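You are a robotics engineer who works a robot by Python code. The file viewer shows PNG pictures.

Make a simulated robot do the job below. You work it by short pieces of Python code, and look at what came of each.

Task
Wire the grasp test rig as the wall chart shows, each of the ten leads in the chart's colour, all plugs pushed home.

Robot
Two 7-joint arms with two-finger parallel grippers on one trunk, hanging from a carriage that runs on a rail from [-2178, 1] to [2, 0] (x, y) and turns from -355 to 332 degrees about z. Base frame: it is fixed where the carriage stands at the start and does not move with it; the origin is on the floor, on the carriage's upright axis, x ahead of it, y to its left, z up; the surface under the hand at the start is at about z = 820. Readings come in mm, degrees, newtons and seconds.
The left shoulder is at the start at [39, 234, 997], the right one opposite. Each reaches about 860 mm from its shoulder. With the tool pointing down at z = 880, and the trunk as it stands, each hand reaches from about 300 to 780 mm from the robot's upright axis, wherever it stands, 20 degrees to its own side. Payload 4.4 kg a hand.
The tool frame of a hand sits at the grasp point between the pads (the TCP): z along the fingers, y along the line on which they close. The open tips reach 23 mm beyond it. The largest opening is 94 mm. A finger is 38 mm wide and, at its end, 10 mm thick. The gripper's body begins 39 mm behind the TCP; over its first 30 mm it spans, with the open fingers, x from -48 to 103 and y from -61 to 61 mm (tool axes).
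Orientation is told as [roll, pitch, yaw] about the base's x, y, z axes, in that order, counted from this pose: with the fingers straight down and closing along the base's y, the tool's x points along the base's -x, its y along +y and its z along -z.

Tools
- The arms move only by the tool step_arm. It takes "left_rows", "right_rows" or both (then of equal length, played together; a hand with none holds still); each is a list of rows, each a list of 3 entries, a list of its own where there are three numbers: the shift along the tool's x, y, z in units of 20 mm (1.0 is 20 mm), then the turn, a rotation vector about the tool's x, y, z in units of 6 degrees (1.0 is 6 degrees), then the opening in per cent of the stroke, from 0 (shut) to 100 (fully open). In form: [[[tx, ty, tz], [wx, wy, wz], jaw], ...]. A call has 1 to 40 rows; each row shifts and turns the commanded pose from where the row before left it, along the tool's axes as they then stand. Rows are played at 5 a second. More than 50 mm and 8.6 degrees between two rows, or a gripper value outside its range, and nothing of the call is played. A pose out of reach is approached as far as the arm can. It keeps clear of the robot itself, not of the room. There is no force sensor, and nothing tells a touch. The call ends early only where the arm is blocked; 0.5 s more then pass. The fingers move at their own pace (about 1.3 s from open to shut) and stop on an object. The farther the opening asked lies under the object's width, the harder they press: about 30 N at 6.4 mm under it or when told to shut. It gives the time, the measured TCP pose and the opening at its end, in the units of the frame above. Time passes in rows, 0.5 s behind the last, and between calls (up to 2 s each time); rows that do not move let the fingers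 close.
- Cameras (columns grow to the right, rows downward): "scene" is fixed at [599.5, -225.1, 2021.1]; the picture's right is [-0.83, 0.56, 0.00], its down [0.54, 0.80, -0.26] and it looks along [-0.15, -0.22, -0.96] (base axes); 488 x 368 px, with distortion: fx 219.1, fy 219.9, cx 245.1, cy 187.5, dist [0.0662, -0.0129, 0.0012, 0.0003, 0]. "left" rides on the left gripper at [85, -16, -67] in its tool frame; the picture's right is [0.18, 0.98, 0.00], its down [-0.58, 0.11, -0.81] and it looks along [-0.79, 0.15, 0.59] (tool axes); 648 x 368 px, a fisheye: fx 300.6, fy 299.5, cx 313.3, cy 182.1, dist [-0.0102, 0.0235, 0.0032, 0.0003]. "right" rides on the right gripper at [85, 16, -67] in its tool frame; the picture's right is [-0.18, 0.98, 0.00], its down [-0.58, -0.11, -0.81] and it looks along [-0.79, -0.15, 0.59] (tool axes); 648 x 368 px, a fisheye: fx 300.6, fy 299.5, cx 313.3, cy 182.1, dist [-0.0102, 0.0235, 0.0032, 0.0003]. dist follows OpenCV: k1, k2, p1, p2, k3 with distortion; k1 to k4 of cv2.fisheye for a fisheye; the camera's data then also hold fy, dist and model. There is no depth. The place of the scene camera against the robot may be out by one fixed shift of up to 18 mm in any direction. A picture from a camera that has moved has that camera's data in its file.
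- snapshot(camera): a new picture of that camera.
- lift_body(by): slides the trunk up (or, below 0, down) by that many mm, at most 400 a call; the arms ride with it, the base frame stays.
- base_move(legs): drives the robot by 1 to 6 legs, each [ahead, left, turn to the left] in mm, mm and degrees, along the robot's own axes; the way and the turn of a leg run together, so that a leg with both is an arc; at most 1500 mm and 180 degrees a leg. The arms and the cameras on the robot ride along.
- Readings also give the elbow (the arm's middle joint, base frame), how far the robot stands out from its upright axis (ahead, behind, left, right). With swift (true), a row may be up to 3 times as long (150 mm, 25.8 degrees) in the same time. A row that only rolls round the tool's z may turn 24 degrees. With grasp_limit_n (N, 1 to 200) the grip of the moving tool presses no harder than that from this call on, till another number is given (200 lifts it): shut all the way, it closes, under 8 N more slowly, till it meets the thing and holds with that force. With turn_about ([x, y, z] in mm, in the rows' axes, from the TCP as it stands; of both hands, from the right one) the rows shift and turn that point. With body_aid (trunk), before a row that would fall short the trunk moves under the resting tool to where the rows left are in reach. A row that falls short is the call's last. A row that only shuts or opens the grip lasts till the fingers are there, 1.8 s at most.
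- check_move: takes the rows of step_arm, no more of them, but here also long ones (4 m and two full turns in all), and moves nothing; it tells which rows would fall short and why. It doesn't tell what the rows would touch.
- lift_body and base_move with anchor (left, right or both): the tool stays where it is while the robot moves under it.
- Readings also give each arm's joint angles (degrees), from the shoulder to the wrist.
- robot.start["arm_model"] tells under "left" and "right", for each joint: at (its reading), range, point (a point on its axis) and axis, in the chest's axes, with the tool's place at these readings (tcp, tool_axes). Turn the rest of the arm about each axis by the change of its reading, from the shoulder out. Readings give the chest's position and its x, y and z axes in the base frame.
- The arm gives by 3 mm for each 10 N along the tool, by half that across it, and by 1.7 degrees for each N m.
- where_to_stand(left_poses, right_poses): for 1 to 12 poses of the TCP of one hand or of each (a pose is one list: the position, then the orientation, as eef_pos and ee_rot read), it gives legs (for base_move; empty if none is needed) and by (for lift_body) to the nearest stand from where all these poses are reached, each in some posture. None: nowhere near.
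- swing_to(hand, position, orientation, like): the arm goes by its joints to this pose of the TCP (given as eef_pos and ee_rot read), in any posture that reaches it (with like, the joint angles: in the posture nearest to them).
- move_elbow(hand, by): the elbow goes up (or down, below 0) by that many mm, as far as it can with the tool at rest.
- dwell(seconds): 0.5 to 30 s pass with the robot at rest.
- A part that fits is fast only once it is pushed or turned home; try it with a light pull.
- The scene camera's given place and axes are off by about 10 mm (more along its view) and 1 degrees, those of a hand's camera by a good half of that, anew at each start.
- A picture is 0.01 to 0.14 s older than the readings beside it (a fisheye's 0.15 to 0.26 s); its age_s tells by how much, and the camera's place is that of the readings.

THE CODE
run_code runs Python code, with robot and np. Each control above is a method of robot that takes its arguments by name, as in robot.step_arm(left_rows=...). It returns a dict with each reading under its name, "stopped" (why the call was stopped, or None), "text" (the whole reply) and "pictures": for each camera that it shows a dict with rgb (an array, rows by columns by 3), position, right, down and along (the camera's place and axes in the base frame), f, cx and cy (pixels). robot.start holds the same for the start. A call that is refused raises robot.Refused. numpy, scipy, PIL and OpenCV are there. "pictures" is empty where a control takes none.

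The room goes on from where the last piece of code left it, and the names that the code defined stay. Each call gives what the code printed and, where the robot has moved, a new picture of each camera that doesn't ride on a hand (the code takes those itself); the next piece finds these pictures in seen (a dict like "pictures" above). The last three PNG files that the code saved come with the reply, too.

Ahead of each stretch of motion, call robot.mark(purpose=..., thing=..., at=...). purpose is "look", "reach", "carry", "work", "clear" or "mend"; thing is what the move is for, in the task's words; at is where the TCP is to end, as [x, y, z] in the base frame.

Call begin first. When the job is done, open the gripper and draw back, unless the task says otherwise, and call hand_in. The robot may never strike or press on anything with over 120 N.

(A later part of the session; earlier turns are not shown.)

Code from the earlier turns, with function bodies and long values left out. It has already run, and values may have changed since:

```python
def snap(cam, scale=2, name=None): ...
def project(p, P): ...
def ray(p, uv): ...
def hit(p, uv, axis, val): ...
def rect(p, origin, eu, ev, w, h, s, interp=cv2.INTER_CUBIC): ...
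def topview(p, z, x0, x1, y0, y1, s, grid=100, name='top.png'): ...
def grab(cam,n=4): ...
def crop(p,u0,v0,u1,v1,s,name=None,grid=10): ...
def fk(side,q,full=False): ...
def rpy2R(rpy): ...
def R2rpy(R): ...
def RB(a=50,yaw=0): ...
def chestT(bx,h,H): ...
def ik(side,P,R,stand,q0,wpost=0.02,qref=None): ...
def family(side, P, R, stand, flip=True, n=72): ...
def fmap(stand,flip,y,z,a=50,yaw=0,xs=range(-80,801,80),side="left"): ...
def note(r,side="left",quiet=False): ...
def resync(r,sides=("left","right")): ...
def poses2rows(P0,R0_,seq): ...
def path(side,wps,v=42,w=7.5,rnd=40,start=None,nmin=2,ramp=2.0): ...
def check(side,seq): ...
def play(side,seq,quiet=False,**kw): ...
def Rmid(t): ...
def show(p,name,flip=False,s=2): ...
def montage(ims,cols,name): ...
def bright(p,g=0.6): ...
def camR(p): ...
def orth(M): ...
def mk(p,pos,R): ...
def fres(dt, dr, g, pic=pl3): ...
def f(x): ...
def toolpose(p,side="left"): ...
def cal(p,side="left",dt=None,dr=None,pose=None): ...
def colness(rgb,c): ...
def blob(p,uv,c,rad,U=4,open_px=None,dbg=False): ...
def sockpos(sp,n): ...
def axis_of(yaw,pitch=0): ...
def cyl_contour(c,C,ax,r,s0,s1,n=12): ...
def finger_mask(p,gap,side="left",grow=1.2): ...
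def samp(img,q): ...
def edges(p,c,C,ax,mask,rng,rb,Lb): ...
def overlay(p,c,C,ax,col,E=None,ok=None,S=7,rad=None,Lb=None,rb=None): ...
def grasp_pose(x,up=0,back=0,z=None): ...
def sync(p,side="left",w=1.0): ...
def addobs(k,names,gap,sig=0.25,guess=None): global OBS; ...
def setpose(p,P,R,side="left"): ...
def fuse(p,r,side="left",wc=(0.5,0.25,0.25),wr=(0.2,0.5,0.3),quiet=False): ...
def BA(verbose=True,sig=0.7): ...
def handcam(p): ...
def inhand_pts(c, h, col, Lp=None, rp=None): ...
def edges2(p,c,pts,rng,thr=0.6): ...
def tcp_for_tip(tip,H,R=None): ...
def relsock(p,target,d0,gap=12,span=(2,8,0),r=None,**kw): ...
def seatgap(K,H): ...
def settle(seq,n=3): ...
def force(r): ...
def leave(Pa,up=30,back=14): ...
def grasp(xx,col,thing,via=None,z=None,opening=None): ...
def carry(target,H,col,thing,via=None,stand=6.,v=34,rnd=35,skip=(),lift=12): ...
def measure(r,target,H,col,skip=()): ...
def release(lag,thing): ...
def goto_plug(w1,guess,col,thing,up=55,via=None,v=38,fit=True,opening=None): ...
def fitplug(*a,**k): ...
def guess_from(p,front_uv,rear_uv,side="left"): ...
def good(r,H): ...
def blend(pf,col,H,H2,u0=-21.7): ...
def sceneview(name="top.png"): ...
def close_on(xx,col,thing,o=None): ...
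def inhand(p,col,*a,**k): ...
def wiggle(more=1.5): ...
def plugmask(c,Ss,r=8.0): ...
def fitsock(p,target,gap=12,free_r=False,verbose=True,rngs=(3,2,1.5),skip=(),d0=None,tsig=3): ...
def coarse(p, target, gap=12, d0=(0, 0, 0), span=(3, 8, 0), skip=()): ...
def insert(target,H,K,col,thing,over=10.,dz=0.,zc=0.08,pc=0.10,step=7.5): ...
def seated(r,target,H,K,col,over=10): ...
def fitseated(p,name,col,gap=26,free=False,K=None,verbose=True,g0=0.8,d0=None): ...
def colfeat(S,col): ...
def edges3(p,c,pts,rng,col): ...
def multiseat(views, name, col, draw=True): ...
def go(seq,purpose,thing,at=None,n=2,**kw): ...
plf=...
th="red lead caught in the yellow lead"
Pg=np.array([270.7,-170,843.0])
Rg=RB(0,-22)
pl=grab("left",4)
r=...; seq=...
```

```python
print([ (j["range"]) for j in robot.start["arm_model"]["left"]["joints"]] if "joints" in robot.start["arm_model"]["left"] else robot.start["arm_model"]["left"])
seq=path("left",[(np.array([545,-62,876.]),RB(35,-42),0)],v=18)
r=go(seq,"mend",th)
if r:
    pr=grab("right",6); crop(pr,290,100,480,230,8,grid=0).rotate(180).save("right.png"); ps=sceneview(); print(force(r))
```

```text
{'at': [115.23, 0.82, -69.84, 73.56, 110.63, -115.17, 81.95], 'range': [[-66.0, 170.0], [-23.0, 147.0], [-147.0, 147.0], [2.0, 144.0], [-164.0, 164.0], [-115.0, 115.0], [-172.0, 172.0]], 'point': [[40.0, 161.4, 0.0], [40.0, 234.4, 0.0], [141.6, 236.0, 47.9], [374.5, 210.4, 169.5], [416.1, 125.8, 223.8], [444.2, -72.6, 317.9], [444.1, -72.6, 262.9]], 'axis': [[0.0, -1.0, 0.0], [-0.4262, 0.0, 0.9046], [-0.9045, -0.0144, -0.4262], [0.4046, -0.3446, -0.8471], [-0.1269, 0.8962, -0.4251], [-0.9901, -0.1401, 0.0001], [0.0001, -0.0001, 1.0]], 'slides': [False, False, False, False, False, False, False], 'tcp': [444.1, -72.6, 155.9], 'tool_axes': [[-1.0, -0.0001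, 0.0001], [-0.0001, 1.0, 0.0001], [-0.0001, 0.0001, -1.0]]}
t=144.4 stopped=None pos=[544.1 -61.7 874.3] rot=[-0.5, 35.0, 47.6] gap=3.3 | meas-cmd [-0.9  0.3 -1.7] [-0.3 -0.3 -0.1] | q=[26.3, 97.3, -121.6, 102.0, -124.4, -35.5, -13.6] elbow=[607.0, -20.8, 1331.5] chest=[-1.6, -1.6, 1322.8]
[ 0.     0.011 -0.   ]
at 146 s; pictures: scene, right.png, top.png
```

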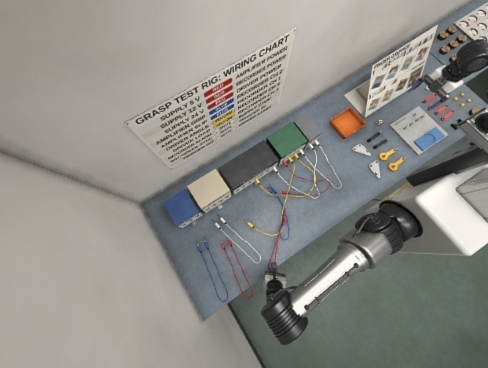

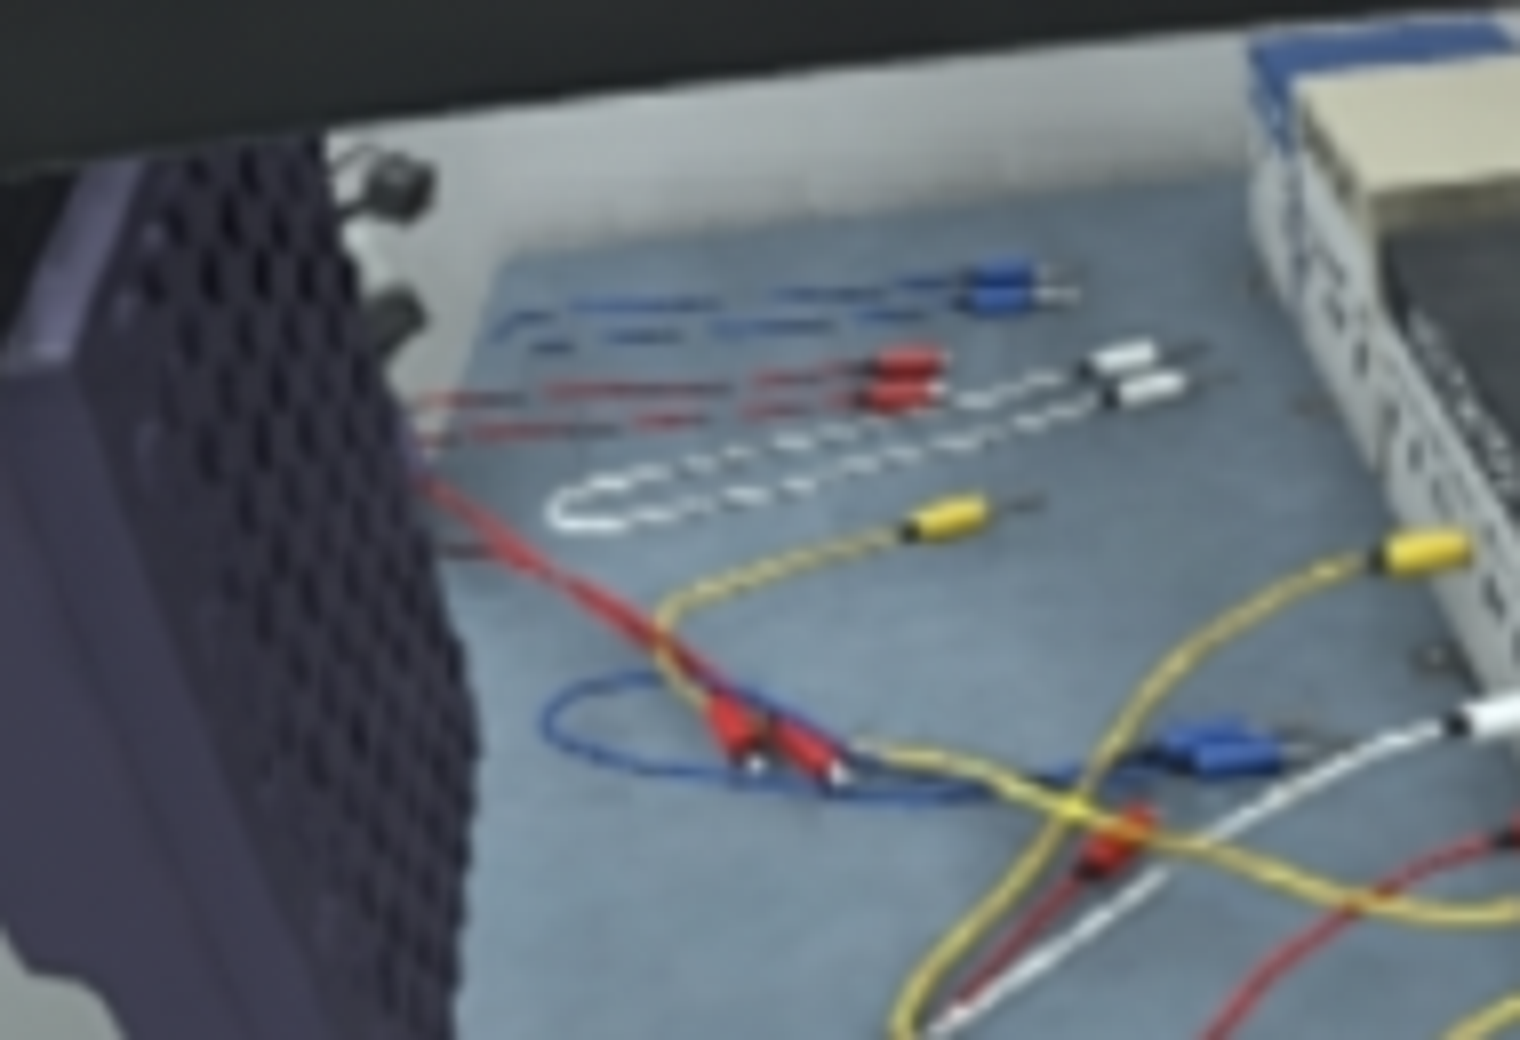

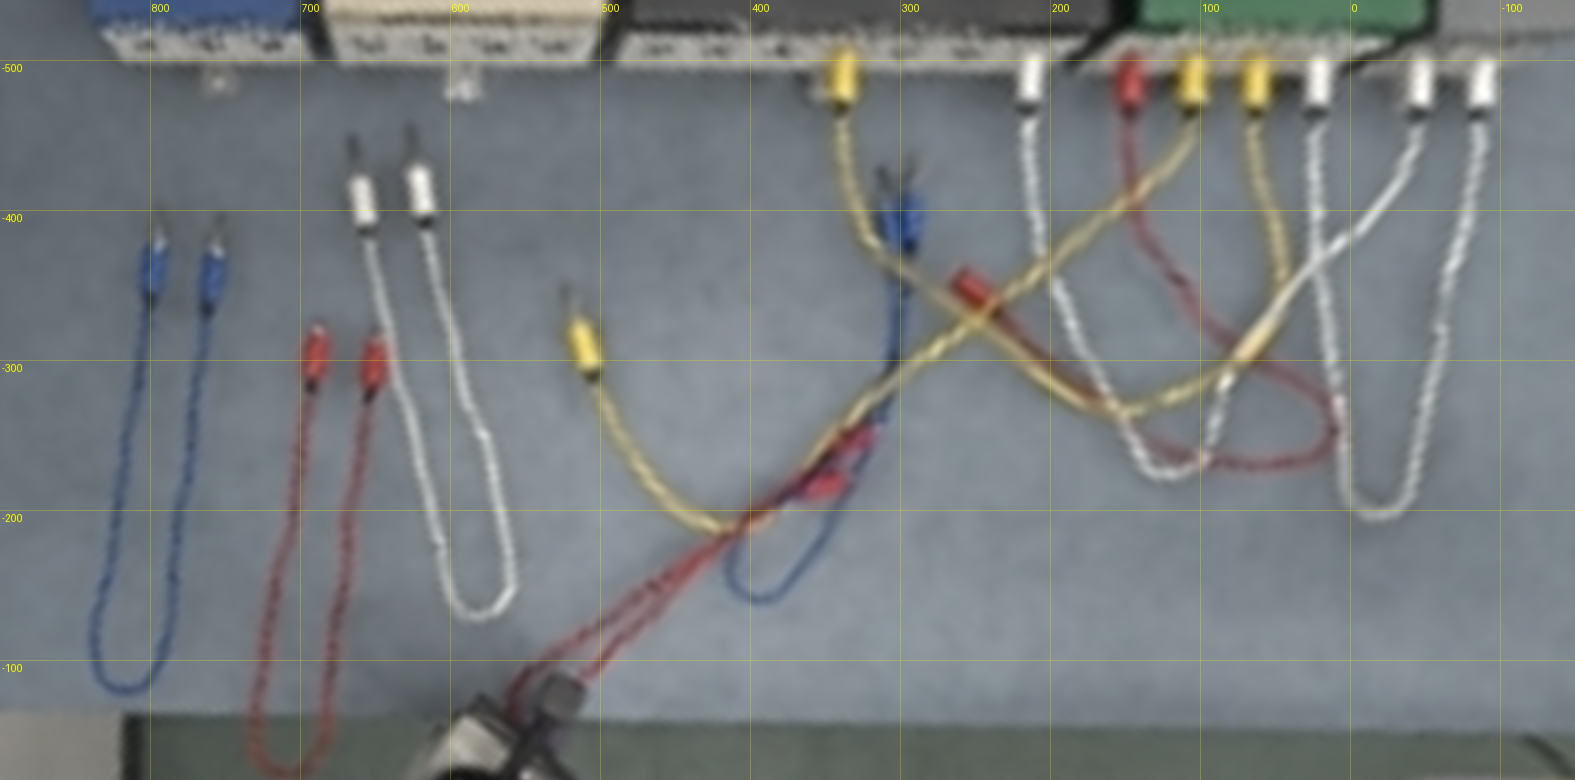

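```python
seq=path("left",[(np.array([640,20,876.]),RB(35,-42),0)],v=16)
r=go(seq,"mend",th)
if r:
    pr=grab("right",6); crop(pr,290,100,480,230,8,grid=0).rotate(180).save("right.png"); ps=sceneview(); print(force(r))
```

```text
t=148.4 stopped=None pos=[639.5  18.8 875.8] rot=[-0.4, 35.0, 47.6] gap=3.3 | meas-cmd [-0.5 -1.2 -0.2] [-0.2 -0.2 -0.2] | q=[17.2, 90.5, -130.1, 79.3, -124.2, -59.9, -7.6] elbow=[607.4, -32.0, 1300.8] chest=[-1.6, -1.6, 1322.8]
[ 0.     0.006 -0.   ]
at 150 s; pictures: scene, right.png, top.png
```

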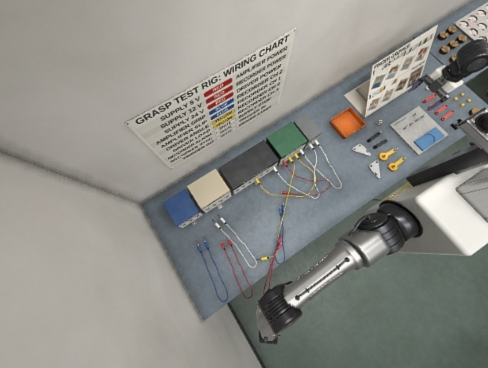

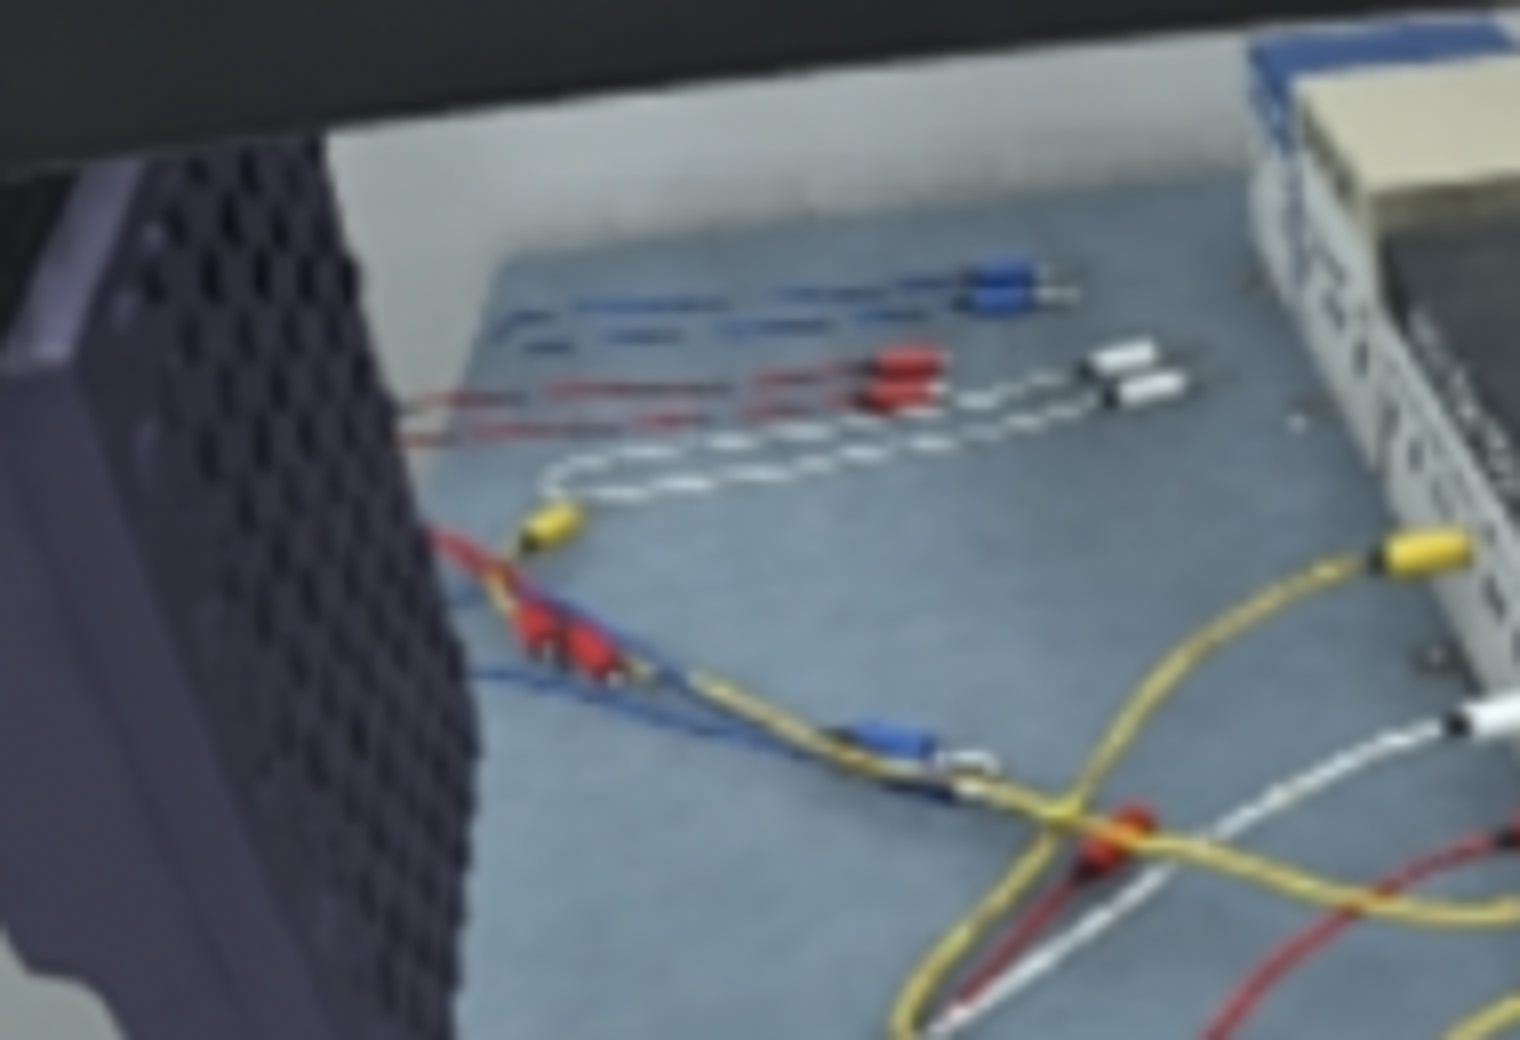

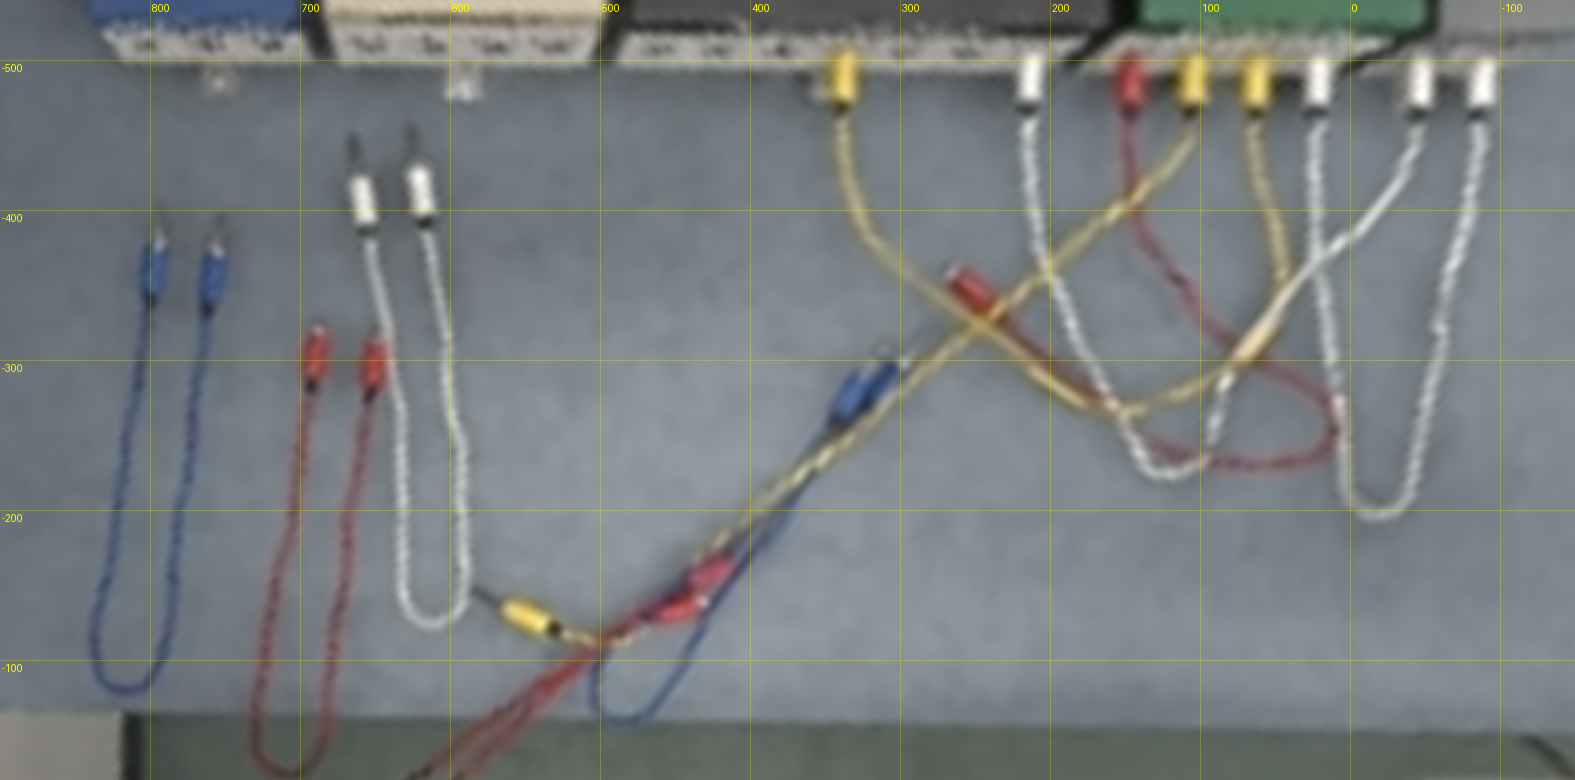

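```python
seq=path("left",[(np.array([695,15,960.]),RB(60,-48),0)],v=15)
r=go(seq,"mend",th)
if r:
    pr=grab("right",6); crop(pr,330,100,480,200,10,grid=0).rotate(180).save("right.png"); ps=sceneview(); print(force(r))
    pl=grab("left",4); plf=fuse(pl,r); show(pl,"left.png")
```

```text
t=152.4 stopped=None pos=[695.2  14.2 959. ] rot=[0.2, 60.0, 42.3] gap=3.2 | meas-cmd [ 0.2 -0.8 -1. ] [0.1 0.1 0.1] | q=[-0.2, 85.3, -123.6, 55.0, -125.4, -103.5, 0.9] elbow=[605.9, -28.8, 1264.7] chest=[-1.1, 0.0, 1321.8]
[ 0.006 -0.    -0.   ]
cam-cmd [-0.7 -0.3  0.8] [-0.06  0.17  0.1 ] read-cmd [ 0.2 -0.8 -1. ] [0.07 0.07 0.13]
at 153 s; pictures: scene, right.png, top.png, left.png
```

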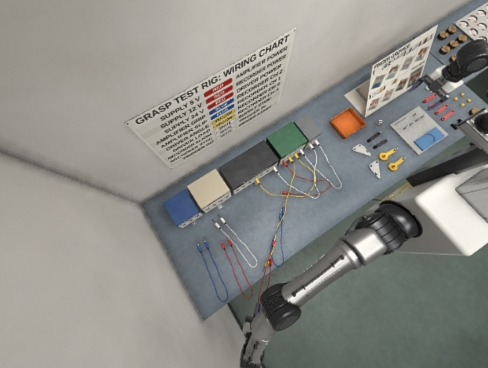

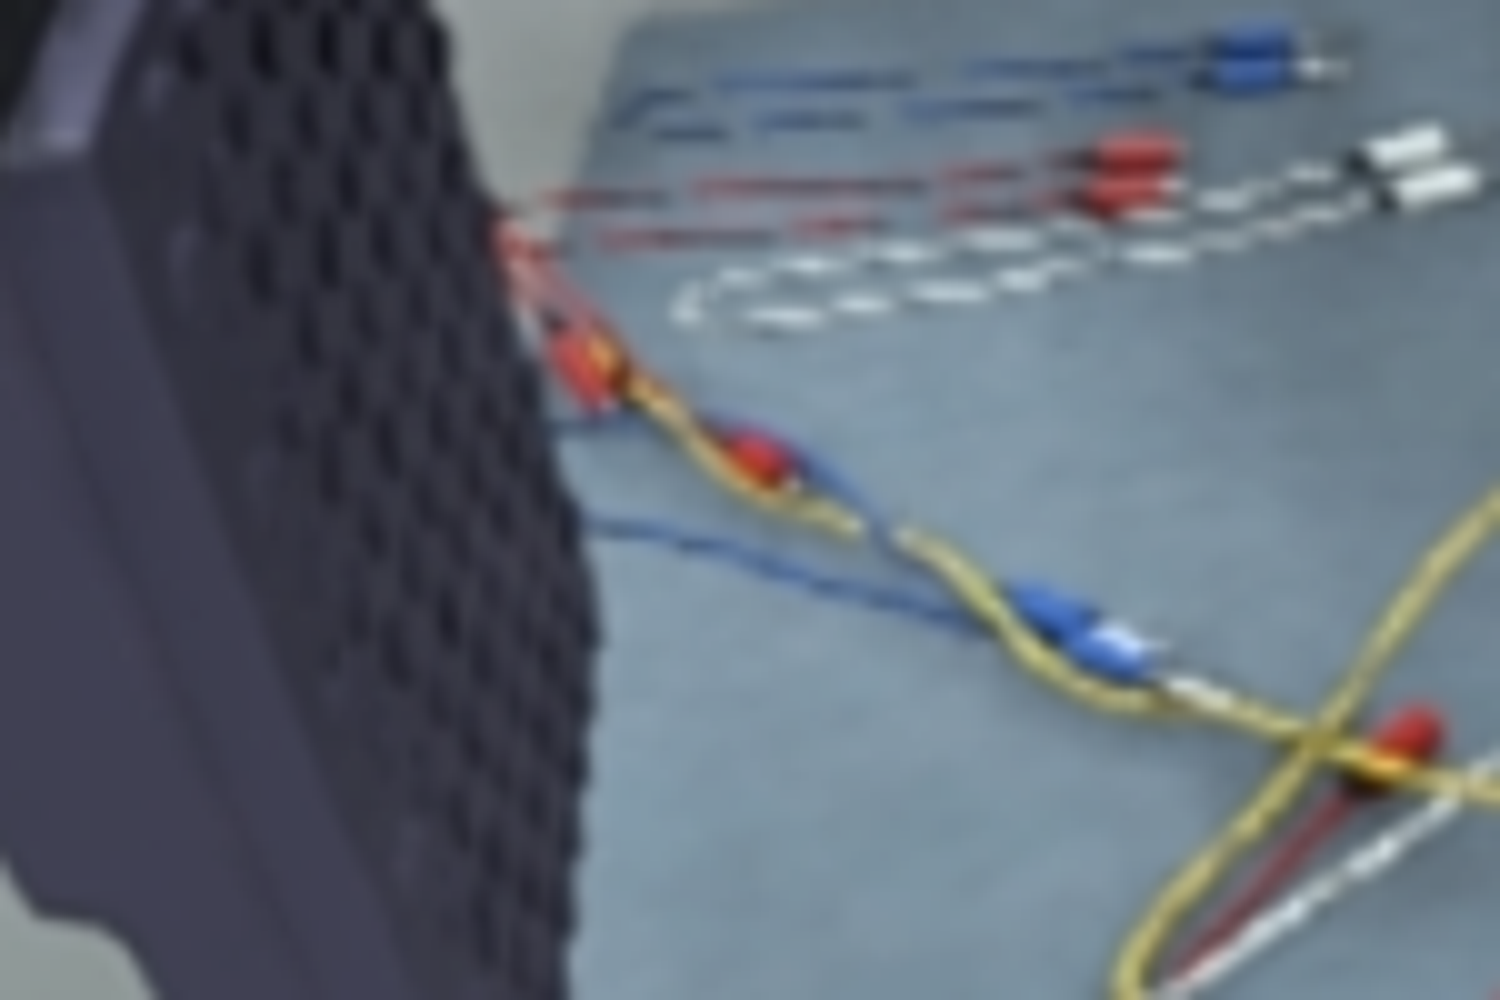

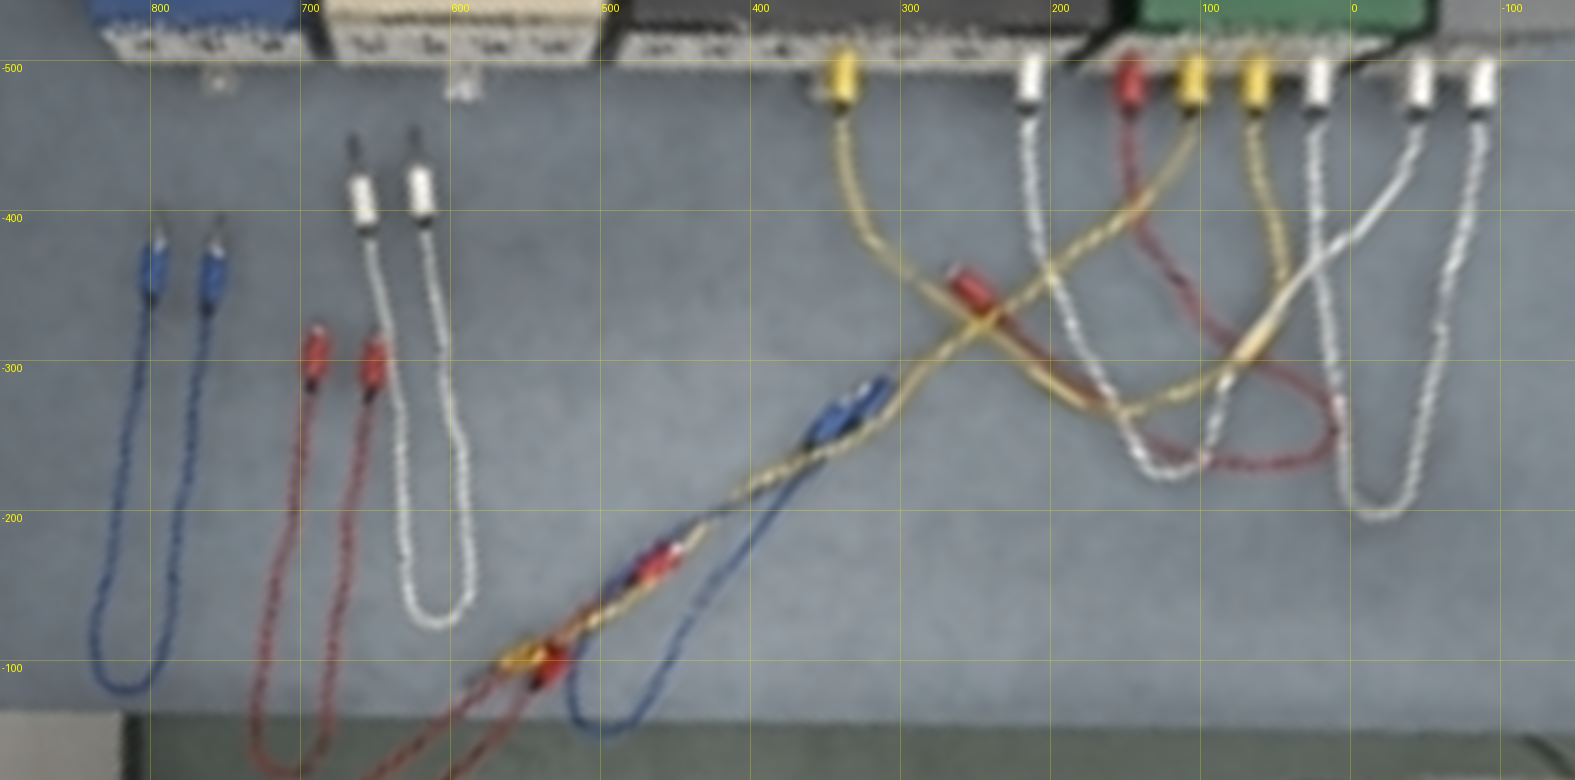

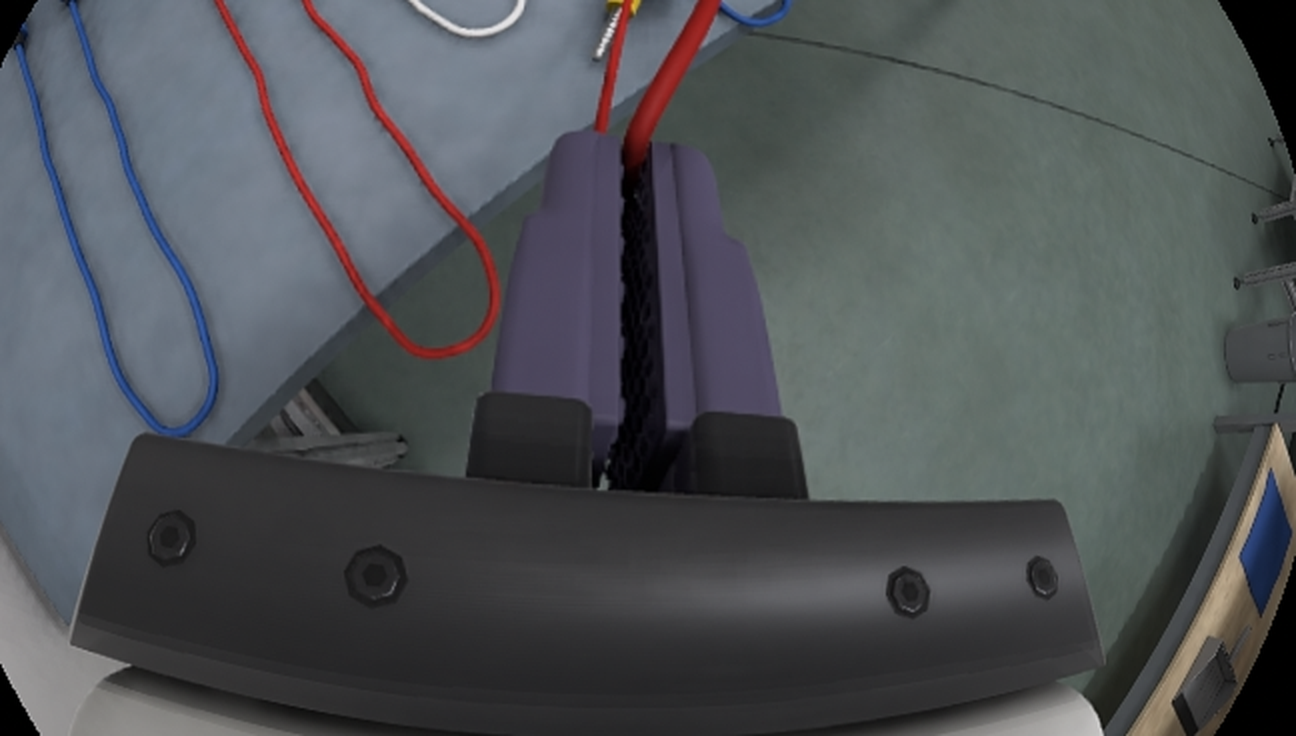

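```python
A=lambda *a:np.array(a,float)
wps=[(A(620,-55,1075),RB(45,-50),0),(A(520,-140,1205),RB(30,-55),0),(A(425,-400,1205),RB(30,-55),0)]
seq=path("left",wps,v=[24,24,24],rnd=60,ramp=3); print(len(seq),check("left",seq))
s2=path("left",[(A(450,-360,1150),RB(28,-52),0),(A(540,-190,850),RB(5,-40),0)],v=24,start=seq[-1]); print(len(s2))
print(check("left",seq[1::2]+[seq[-1]]+s2[1::2]+[s2[-1]]))
```

```text
29 left hand would fall short: row 16, 17 (row 16: joint 2, 5 at its end (1 is at the shoulder); short by 17.0 mm and 1.0 degrees; another posture of the arm reaches the last pose; with body_aid the robot looks for a place from which the rows are in reach)
20
left hand would fall short: row 8, 9 (row 8: joint 2, 5 at its end (1 is at the shoulder); short by 13.0 mm and 1.0 degrees; another posture of the arm reaches the last pose; with body_aid the robot looks for a place from which the rows are in reach)
at 153 s; pictures: scene
```

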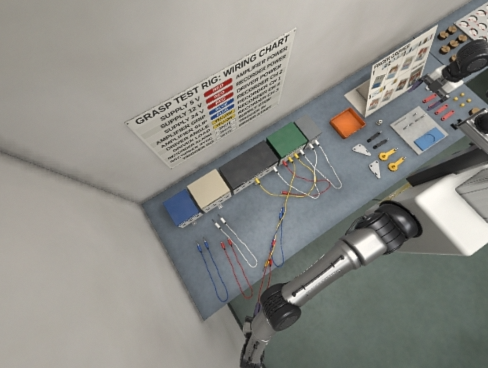

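```python
for (t1,y1),(t2,y2),(t3,y3),(t4,y4) in [((60,-25),(60,-10),(50,-25),(20,-30)),((50,-20),(45,-5),(35,-20),(10,-30)),((40,-20),(30,-10),(25,-30),(10,-35)),((35,-20),(25,-10),(20,-55),(10,-35)),((45,-25),(40,-15),(35,-45),(10,-35))]:
    wps=[(A(620,-60,1075),RB(t1,y1),0),(A(520,-160,1205),RB(t2,y2),0),(A(425,-400,1205),RB(t3,y3),0)]
    seq=path("left",wps,v=[24,24,24],rnd=60,ramp=3)
    s2=path("left",[(A(450,-360,1150),RB(t3,y3),0),(A(540,-190,850),RB(t4,y4),0)],v=24,start=seq[-1])
    print((t1,y1),(t2,y2),(t3,y3),len(seq),check("left",seq[1::2]+[seq[-1]]+s2[1::2]+[s2[-1]]))
```

```text
(60, -25) (60, -10) (50, -25) 28 every row is in reach
(50, -20) (45, -5) (35, -20) 28 left hand would fall short: row 8, 9 (row 8: joint 2 at its end (1 is at the shoulder); short by 17.0 mm and 1.0 degrees; another posture of the arm reaches the last pose; with body_aid the robot looks for a place from which the rows are in reach)
(40, -20) (30, -10) (25, -30) 28 left hand would fall short: row 8, 9, 10, 13, 14, 15 (row 8: joint 2 at its end (1 is at the shoulder); short by 49.0 mm and 3.0 degrees; another posture of the arm reaches the last pose; with body_aid the robot looks for a place from which the rows are in reach)
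(35, -20) (25, -10) (20, -55) 28 left hand would fall short: row 7, 8, 9, 10, 11, 12, 13, 14, 15, 16 (row 7: joint 2 at its end (1 is at the shoulder); short by 9.0 mm and 1.0 degrees; another posture of the arm reaches the last pose; with body_aid the robot looks for a place from which the rows are in reach)
(45, -25) (40, -15) (35, -45) 28 left hand would fall short: row 8 (row 8: joint 2 at its end (1 is at the shoulder); short by 23.0 mm and 1.0 degrees; another posture of the arm reaches the last pose; with body_aid the robot looks for a place from which the rows are in reach)
at 153 s; pictures: scene
```

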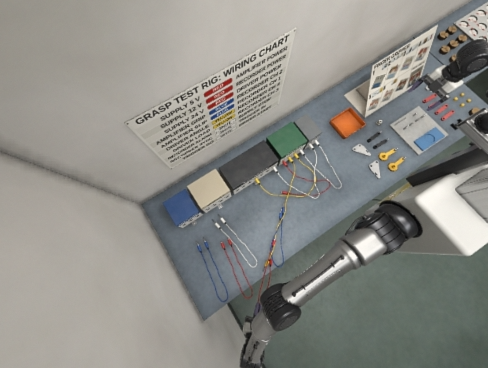

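```python
wps=[(A(640,-85,1075),RB(55,-35),0),(A(575,-225,1195),RB(45,-30),0),(A(450,-375,1195),RB(38,-55),0)]
seq=path("left",wps,v=[25,25,22],rnd=70,ramp=3)
s2=path("left",[(A(465,-340,1140),RB(33,-52),0),(A(540,-190,850),RB(8,-38),0)],v=24,start=seq[-1])
t=check("left",seq[1::2]+[seq[-1]]+s2[1::2]+[s2[-1]]); print(len(seq),t)
if "every row" in t:
    r=go(seq,"mend",th)
    pr=grab("right",4); crop(pr,290,130,480,330,5,grid=0).rotate(180).save("right.png"); ps=sceneview()
    pl=grab("left",2); plf=fuse(pl,r); show(pl,"left.png")
```

```text
26 every row is in reach
t=158.6 stopped=None pos=[ 449.7 -372.8 1193.8] rot=[-0.2, 37.8, 35.0] gap=3.2 | meas-cmd [-0.3  2.2 -1.2] [-0.  -0.3  0.1] | q=[-16.7, 145.0, -37.6, 120.5, -142.7, -38.0, 46.3] elbow=[463.4, -152.3, 1597.1] chest=[-1.2, -0.1, 1321.7]
cam-cmd [-0.4  1.9  0.1] [ 0.16 -0.21  0.1 ] read-cmd [-0.3  2.2 -1.2] [-0.01 -0.25  0.12]
at 167 s; pictures: scene, right.png, top.png, left.png
```

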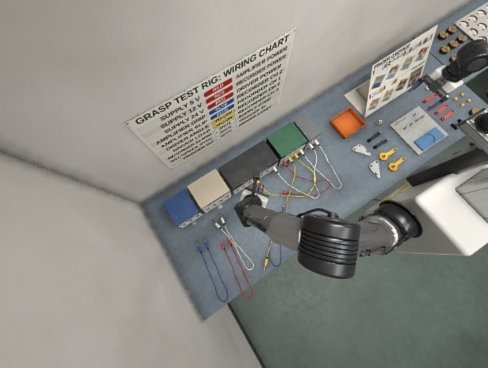

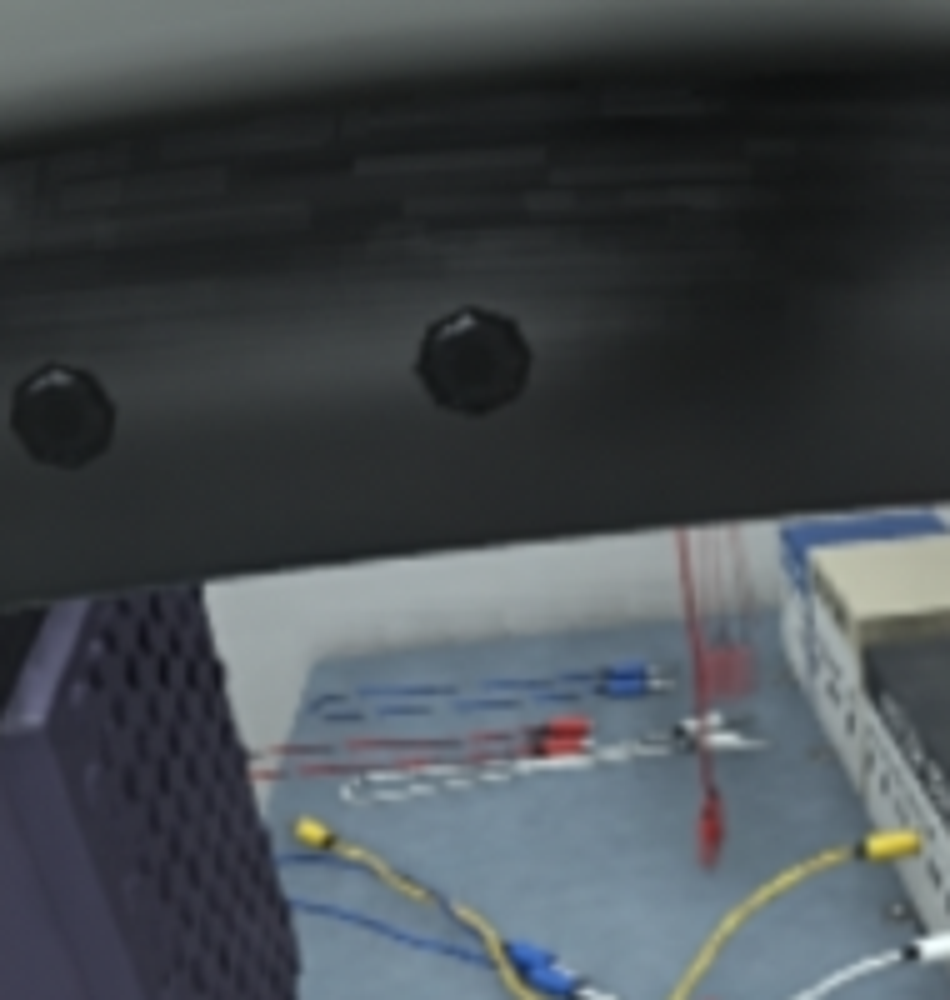

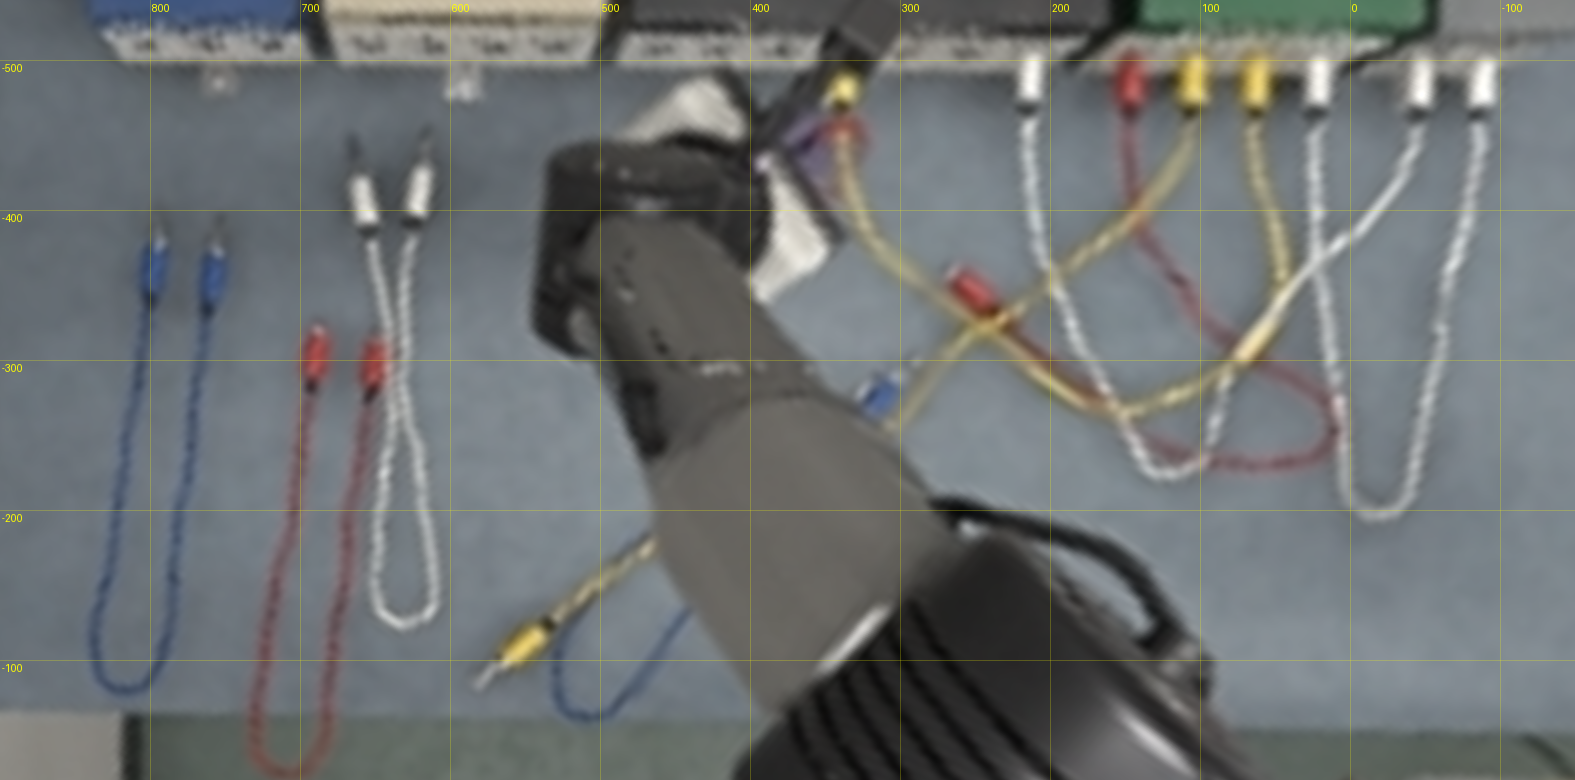

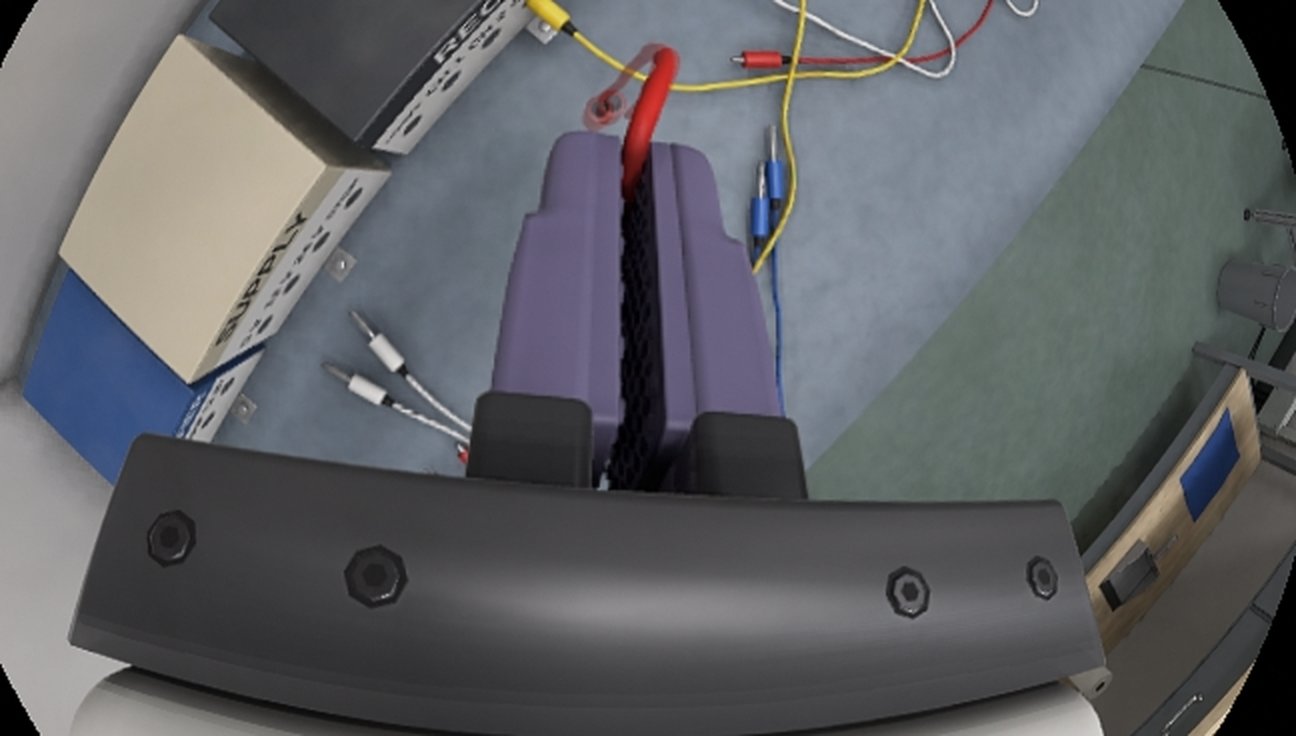

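```python
s2=path("left",[(A(485,-322,1155),RB(34,-50),0),(A(590,-165,850),RB(10,-35),0)],v=22,rnd=40,ramp=2.5)
r=go(s2,"mend",th,n=1)
if r:
    pr=grab("right",4); crop(pr,330,100,480,200,10,grid=0).rotate(180).save("right.png"); ps=sceneview()
    pl=grab("left",2); plf=fuse(pl,r); show(pl,"left.png")
```

```text
t=175.1 stopped=None pos=[ 589.6 -165.9  847.5] rot=[0.1, 10.1, 54.8] gap=3.2 | meas-cmd [-0.4 -0.9 -2.5] [-0.   0.1 -0.2] | q=[-47.8, 99.1, -33.3, 100.2, -141.3, -0.8, 24.5] elbow=[606.1, -93.6, 1330.5] chest=[-0.9, -0.9, 1321.4]
cam-cmd [-1.2 -0.1 -0.6] [ 0.09  0.18 -0.33] read-cmd [-0.4 -0.9 -2.5] [-0.03  0.14 -0.22]
at 175 s; pictures: scene, right.png, top.png, left.png
```

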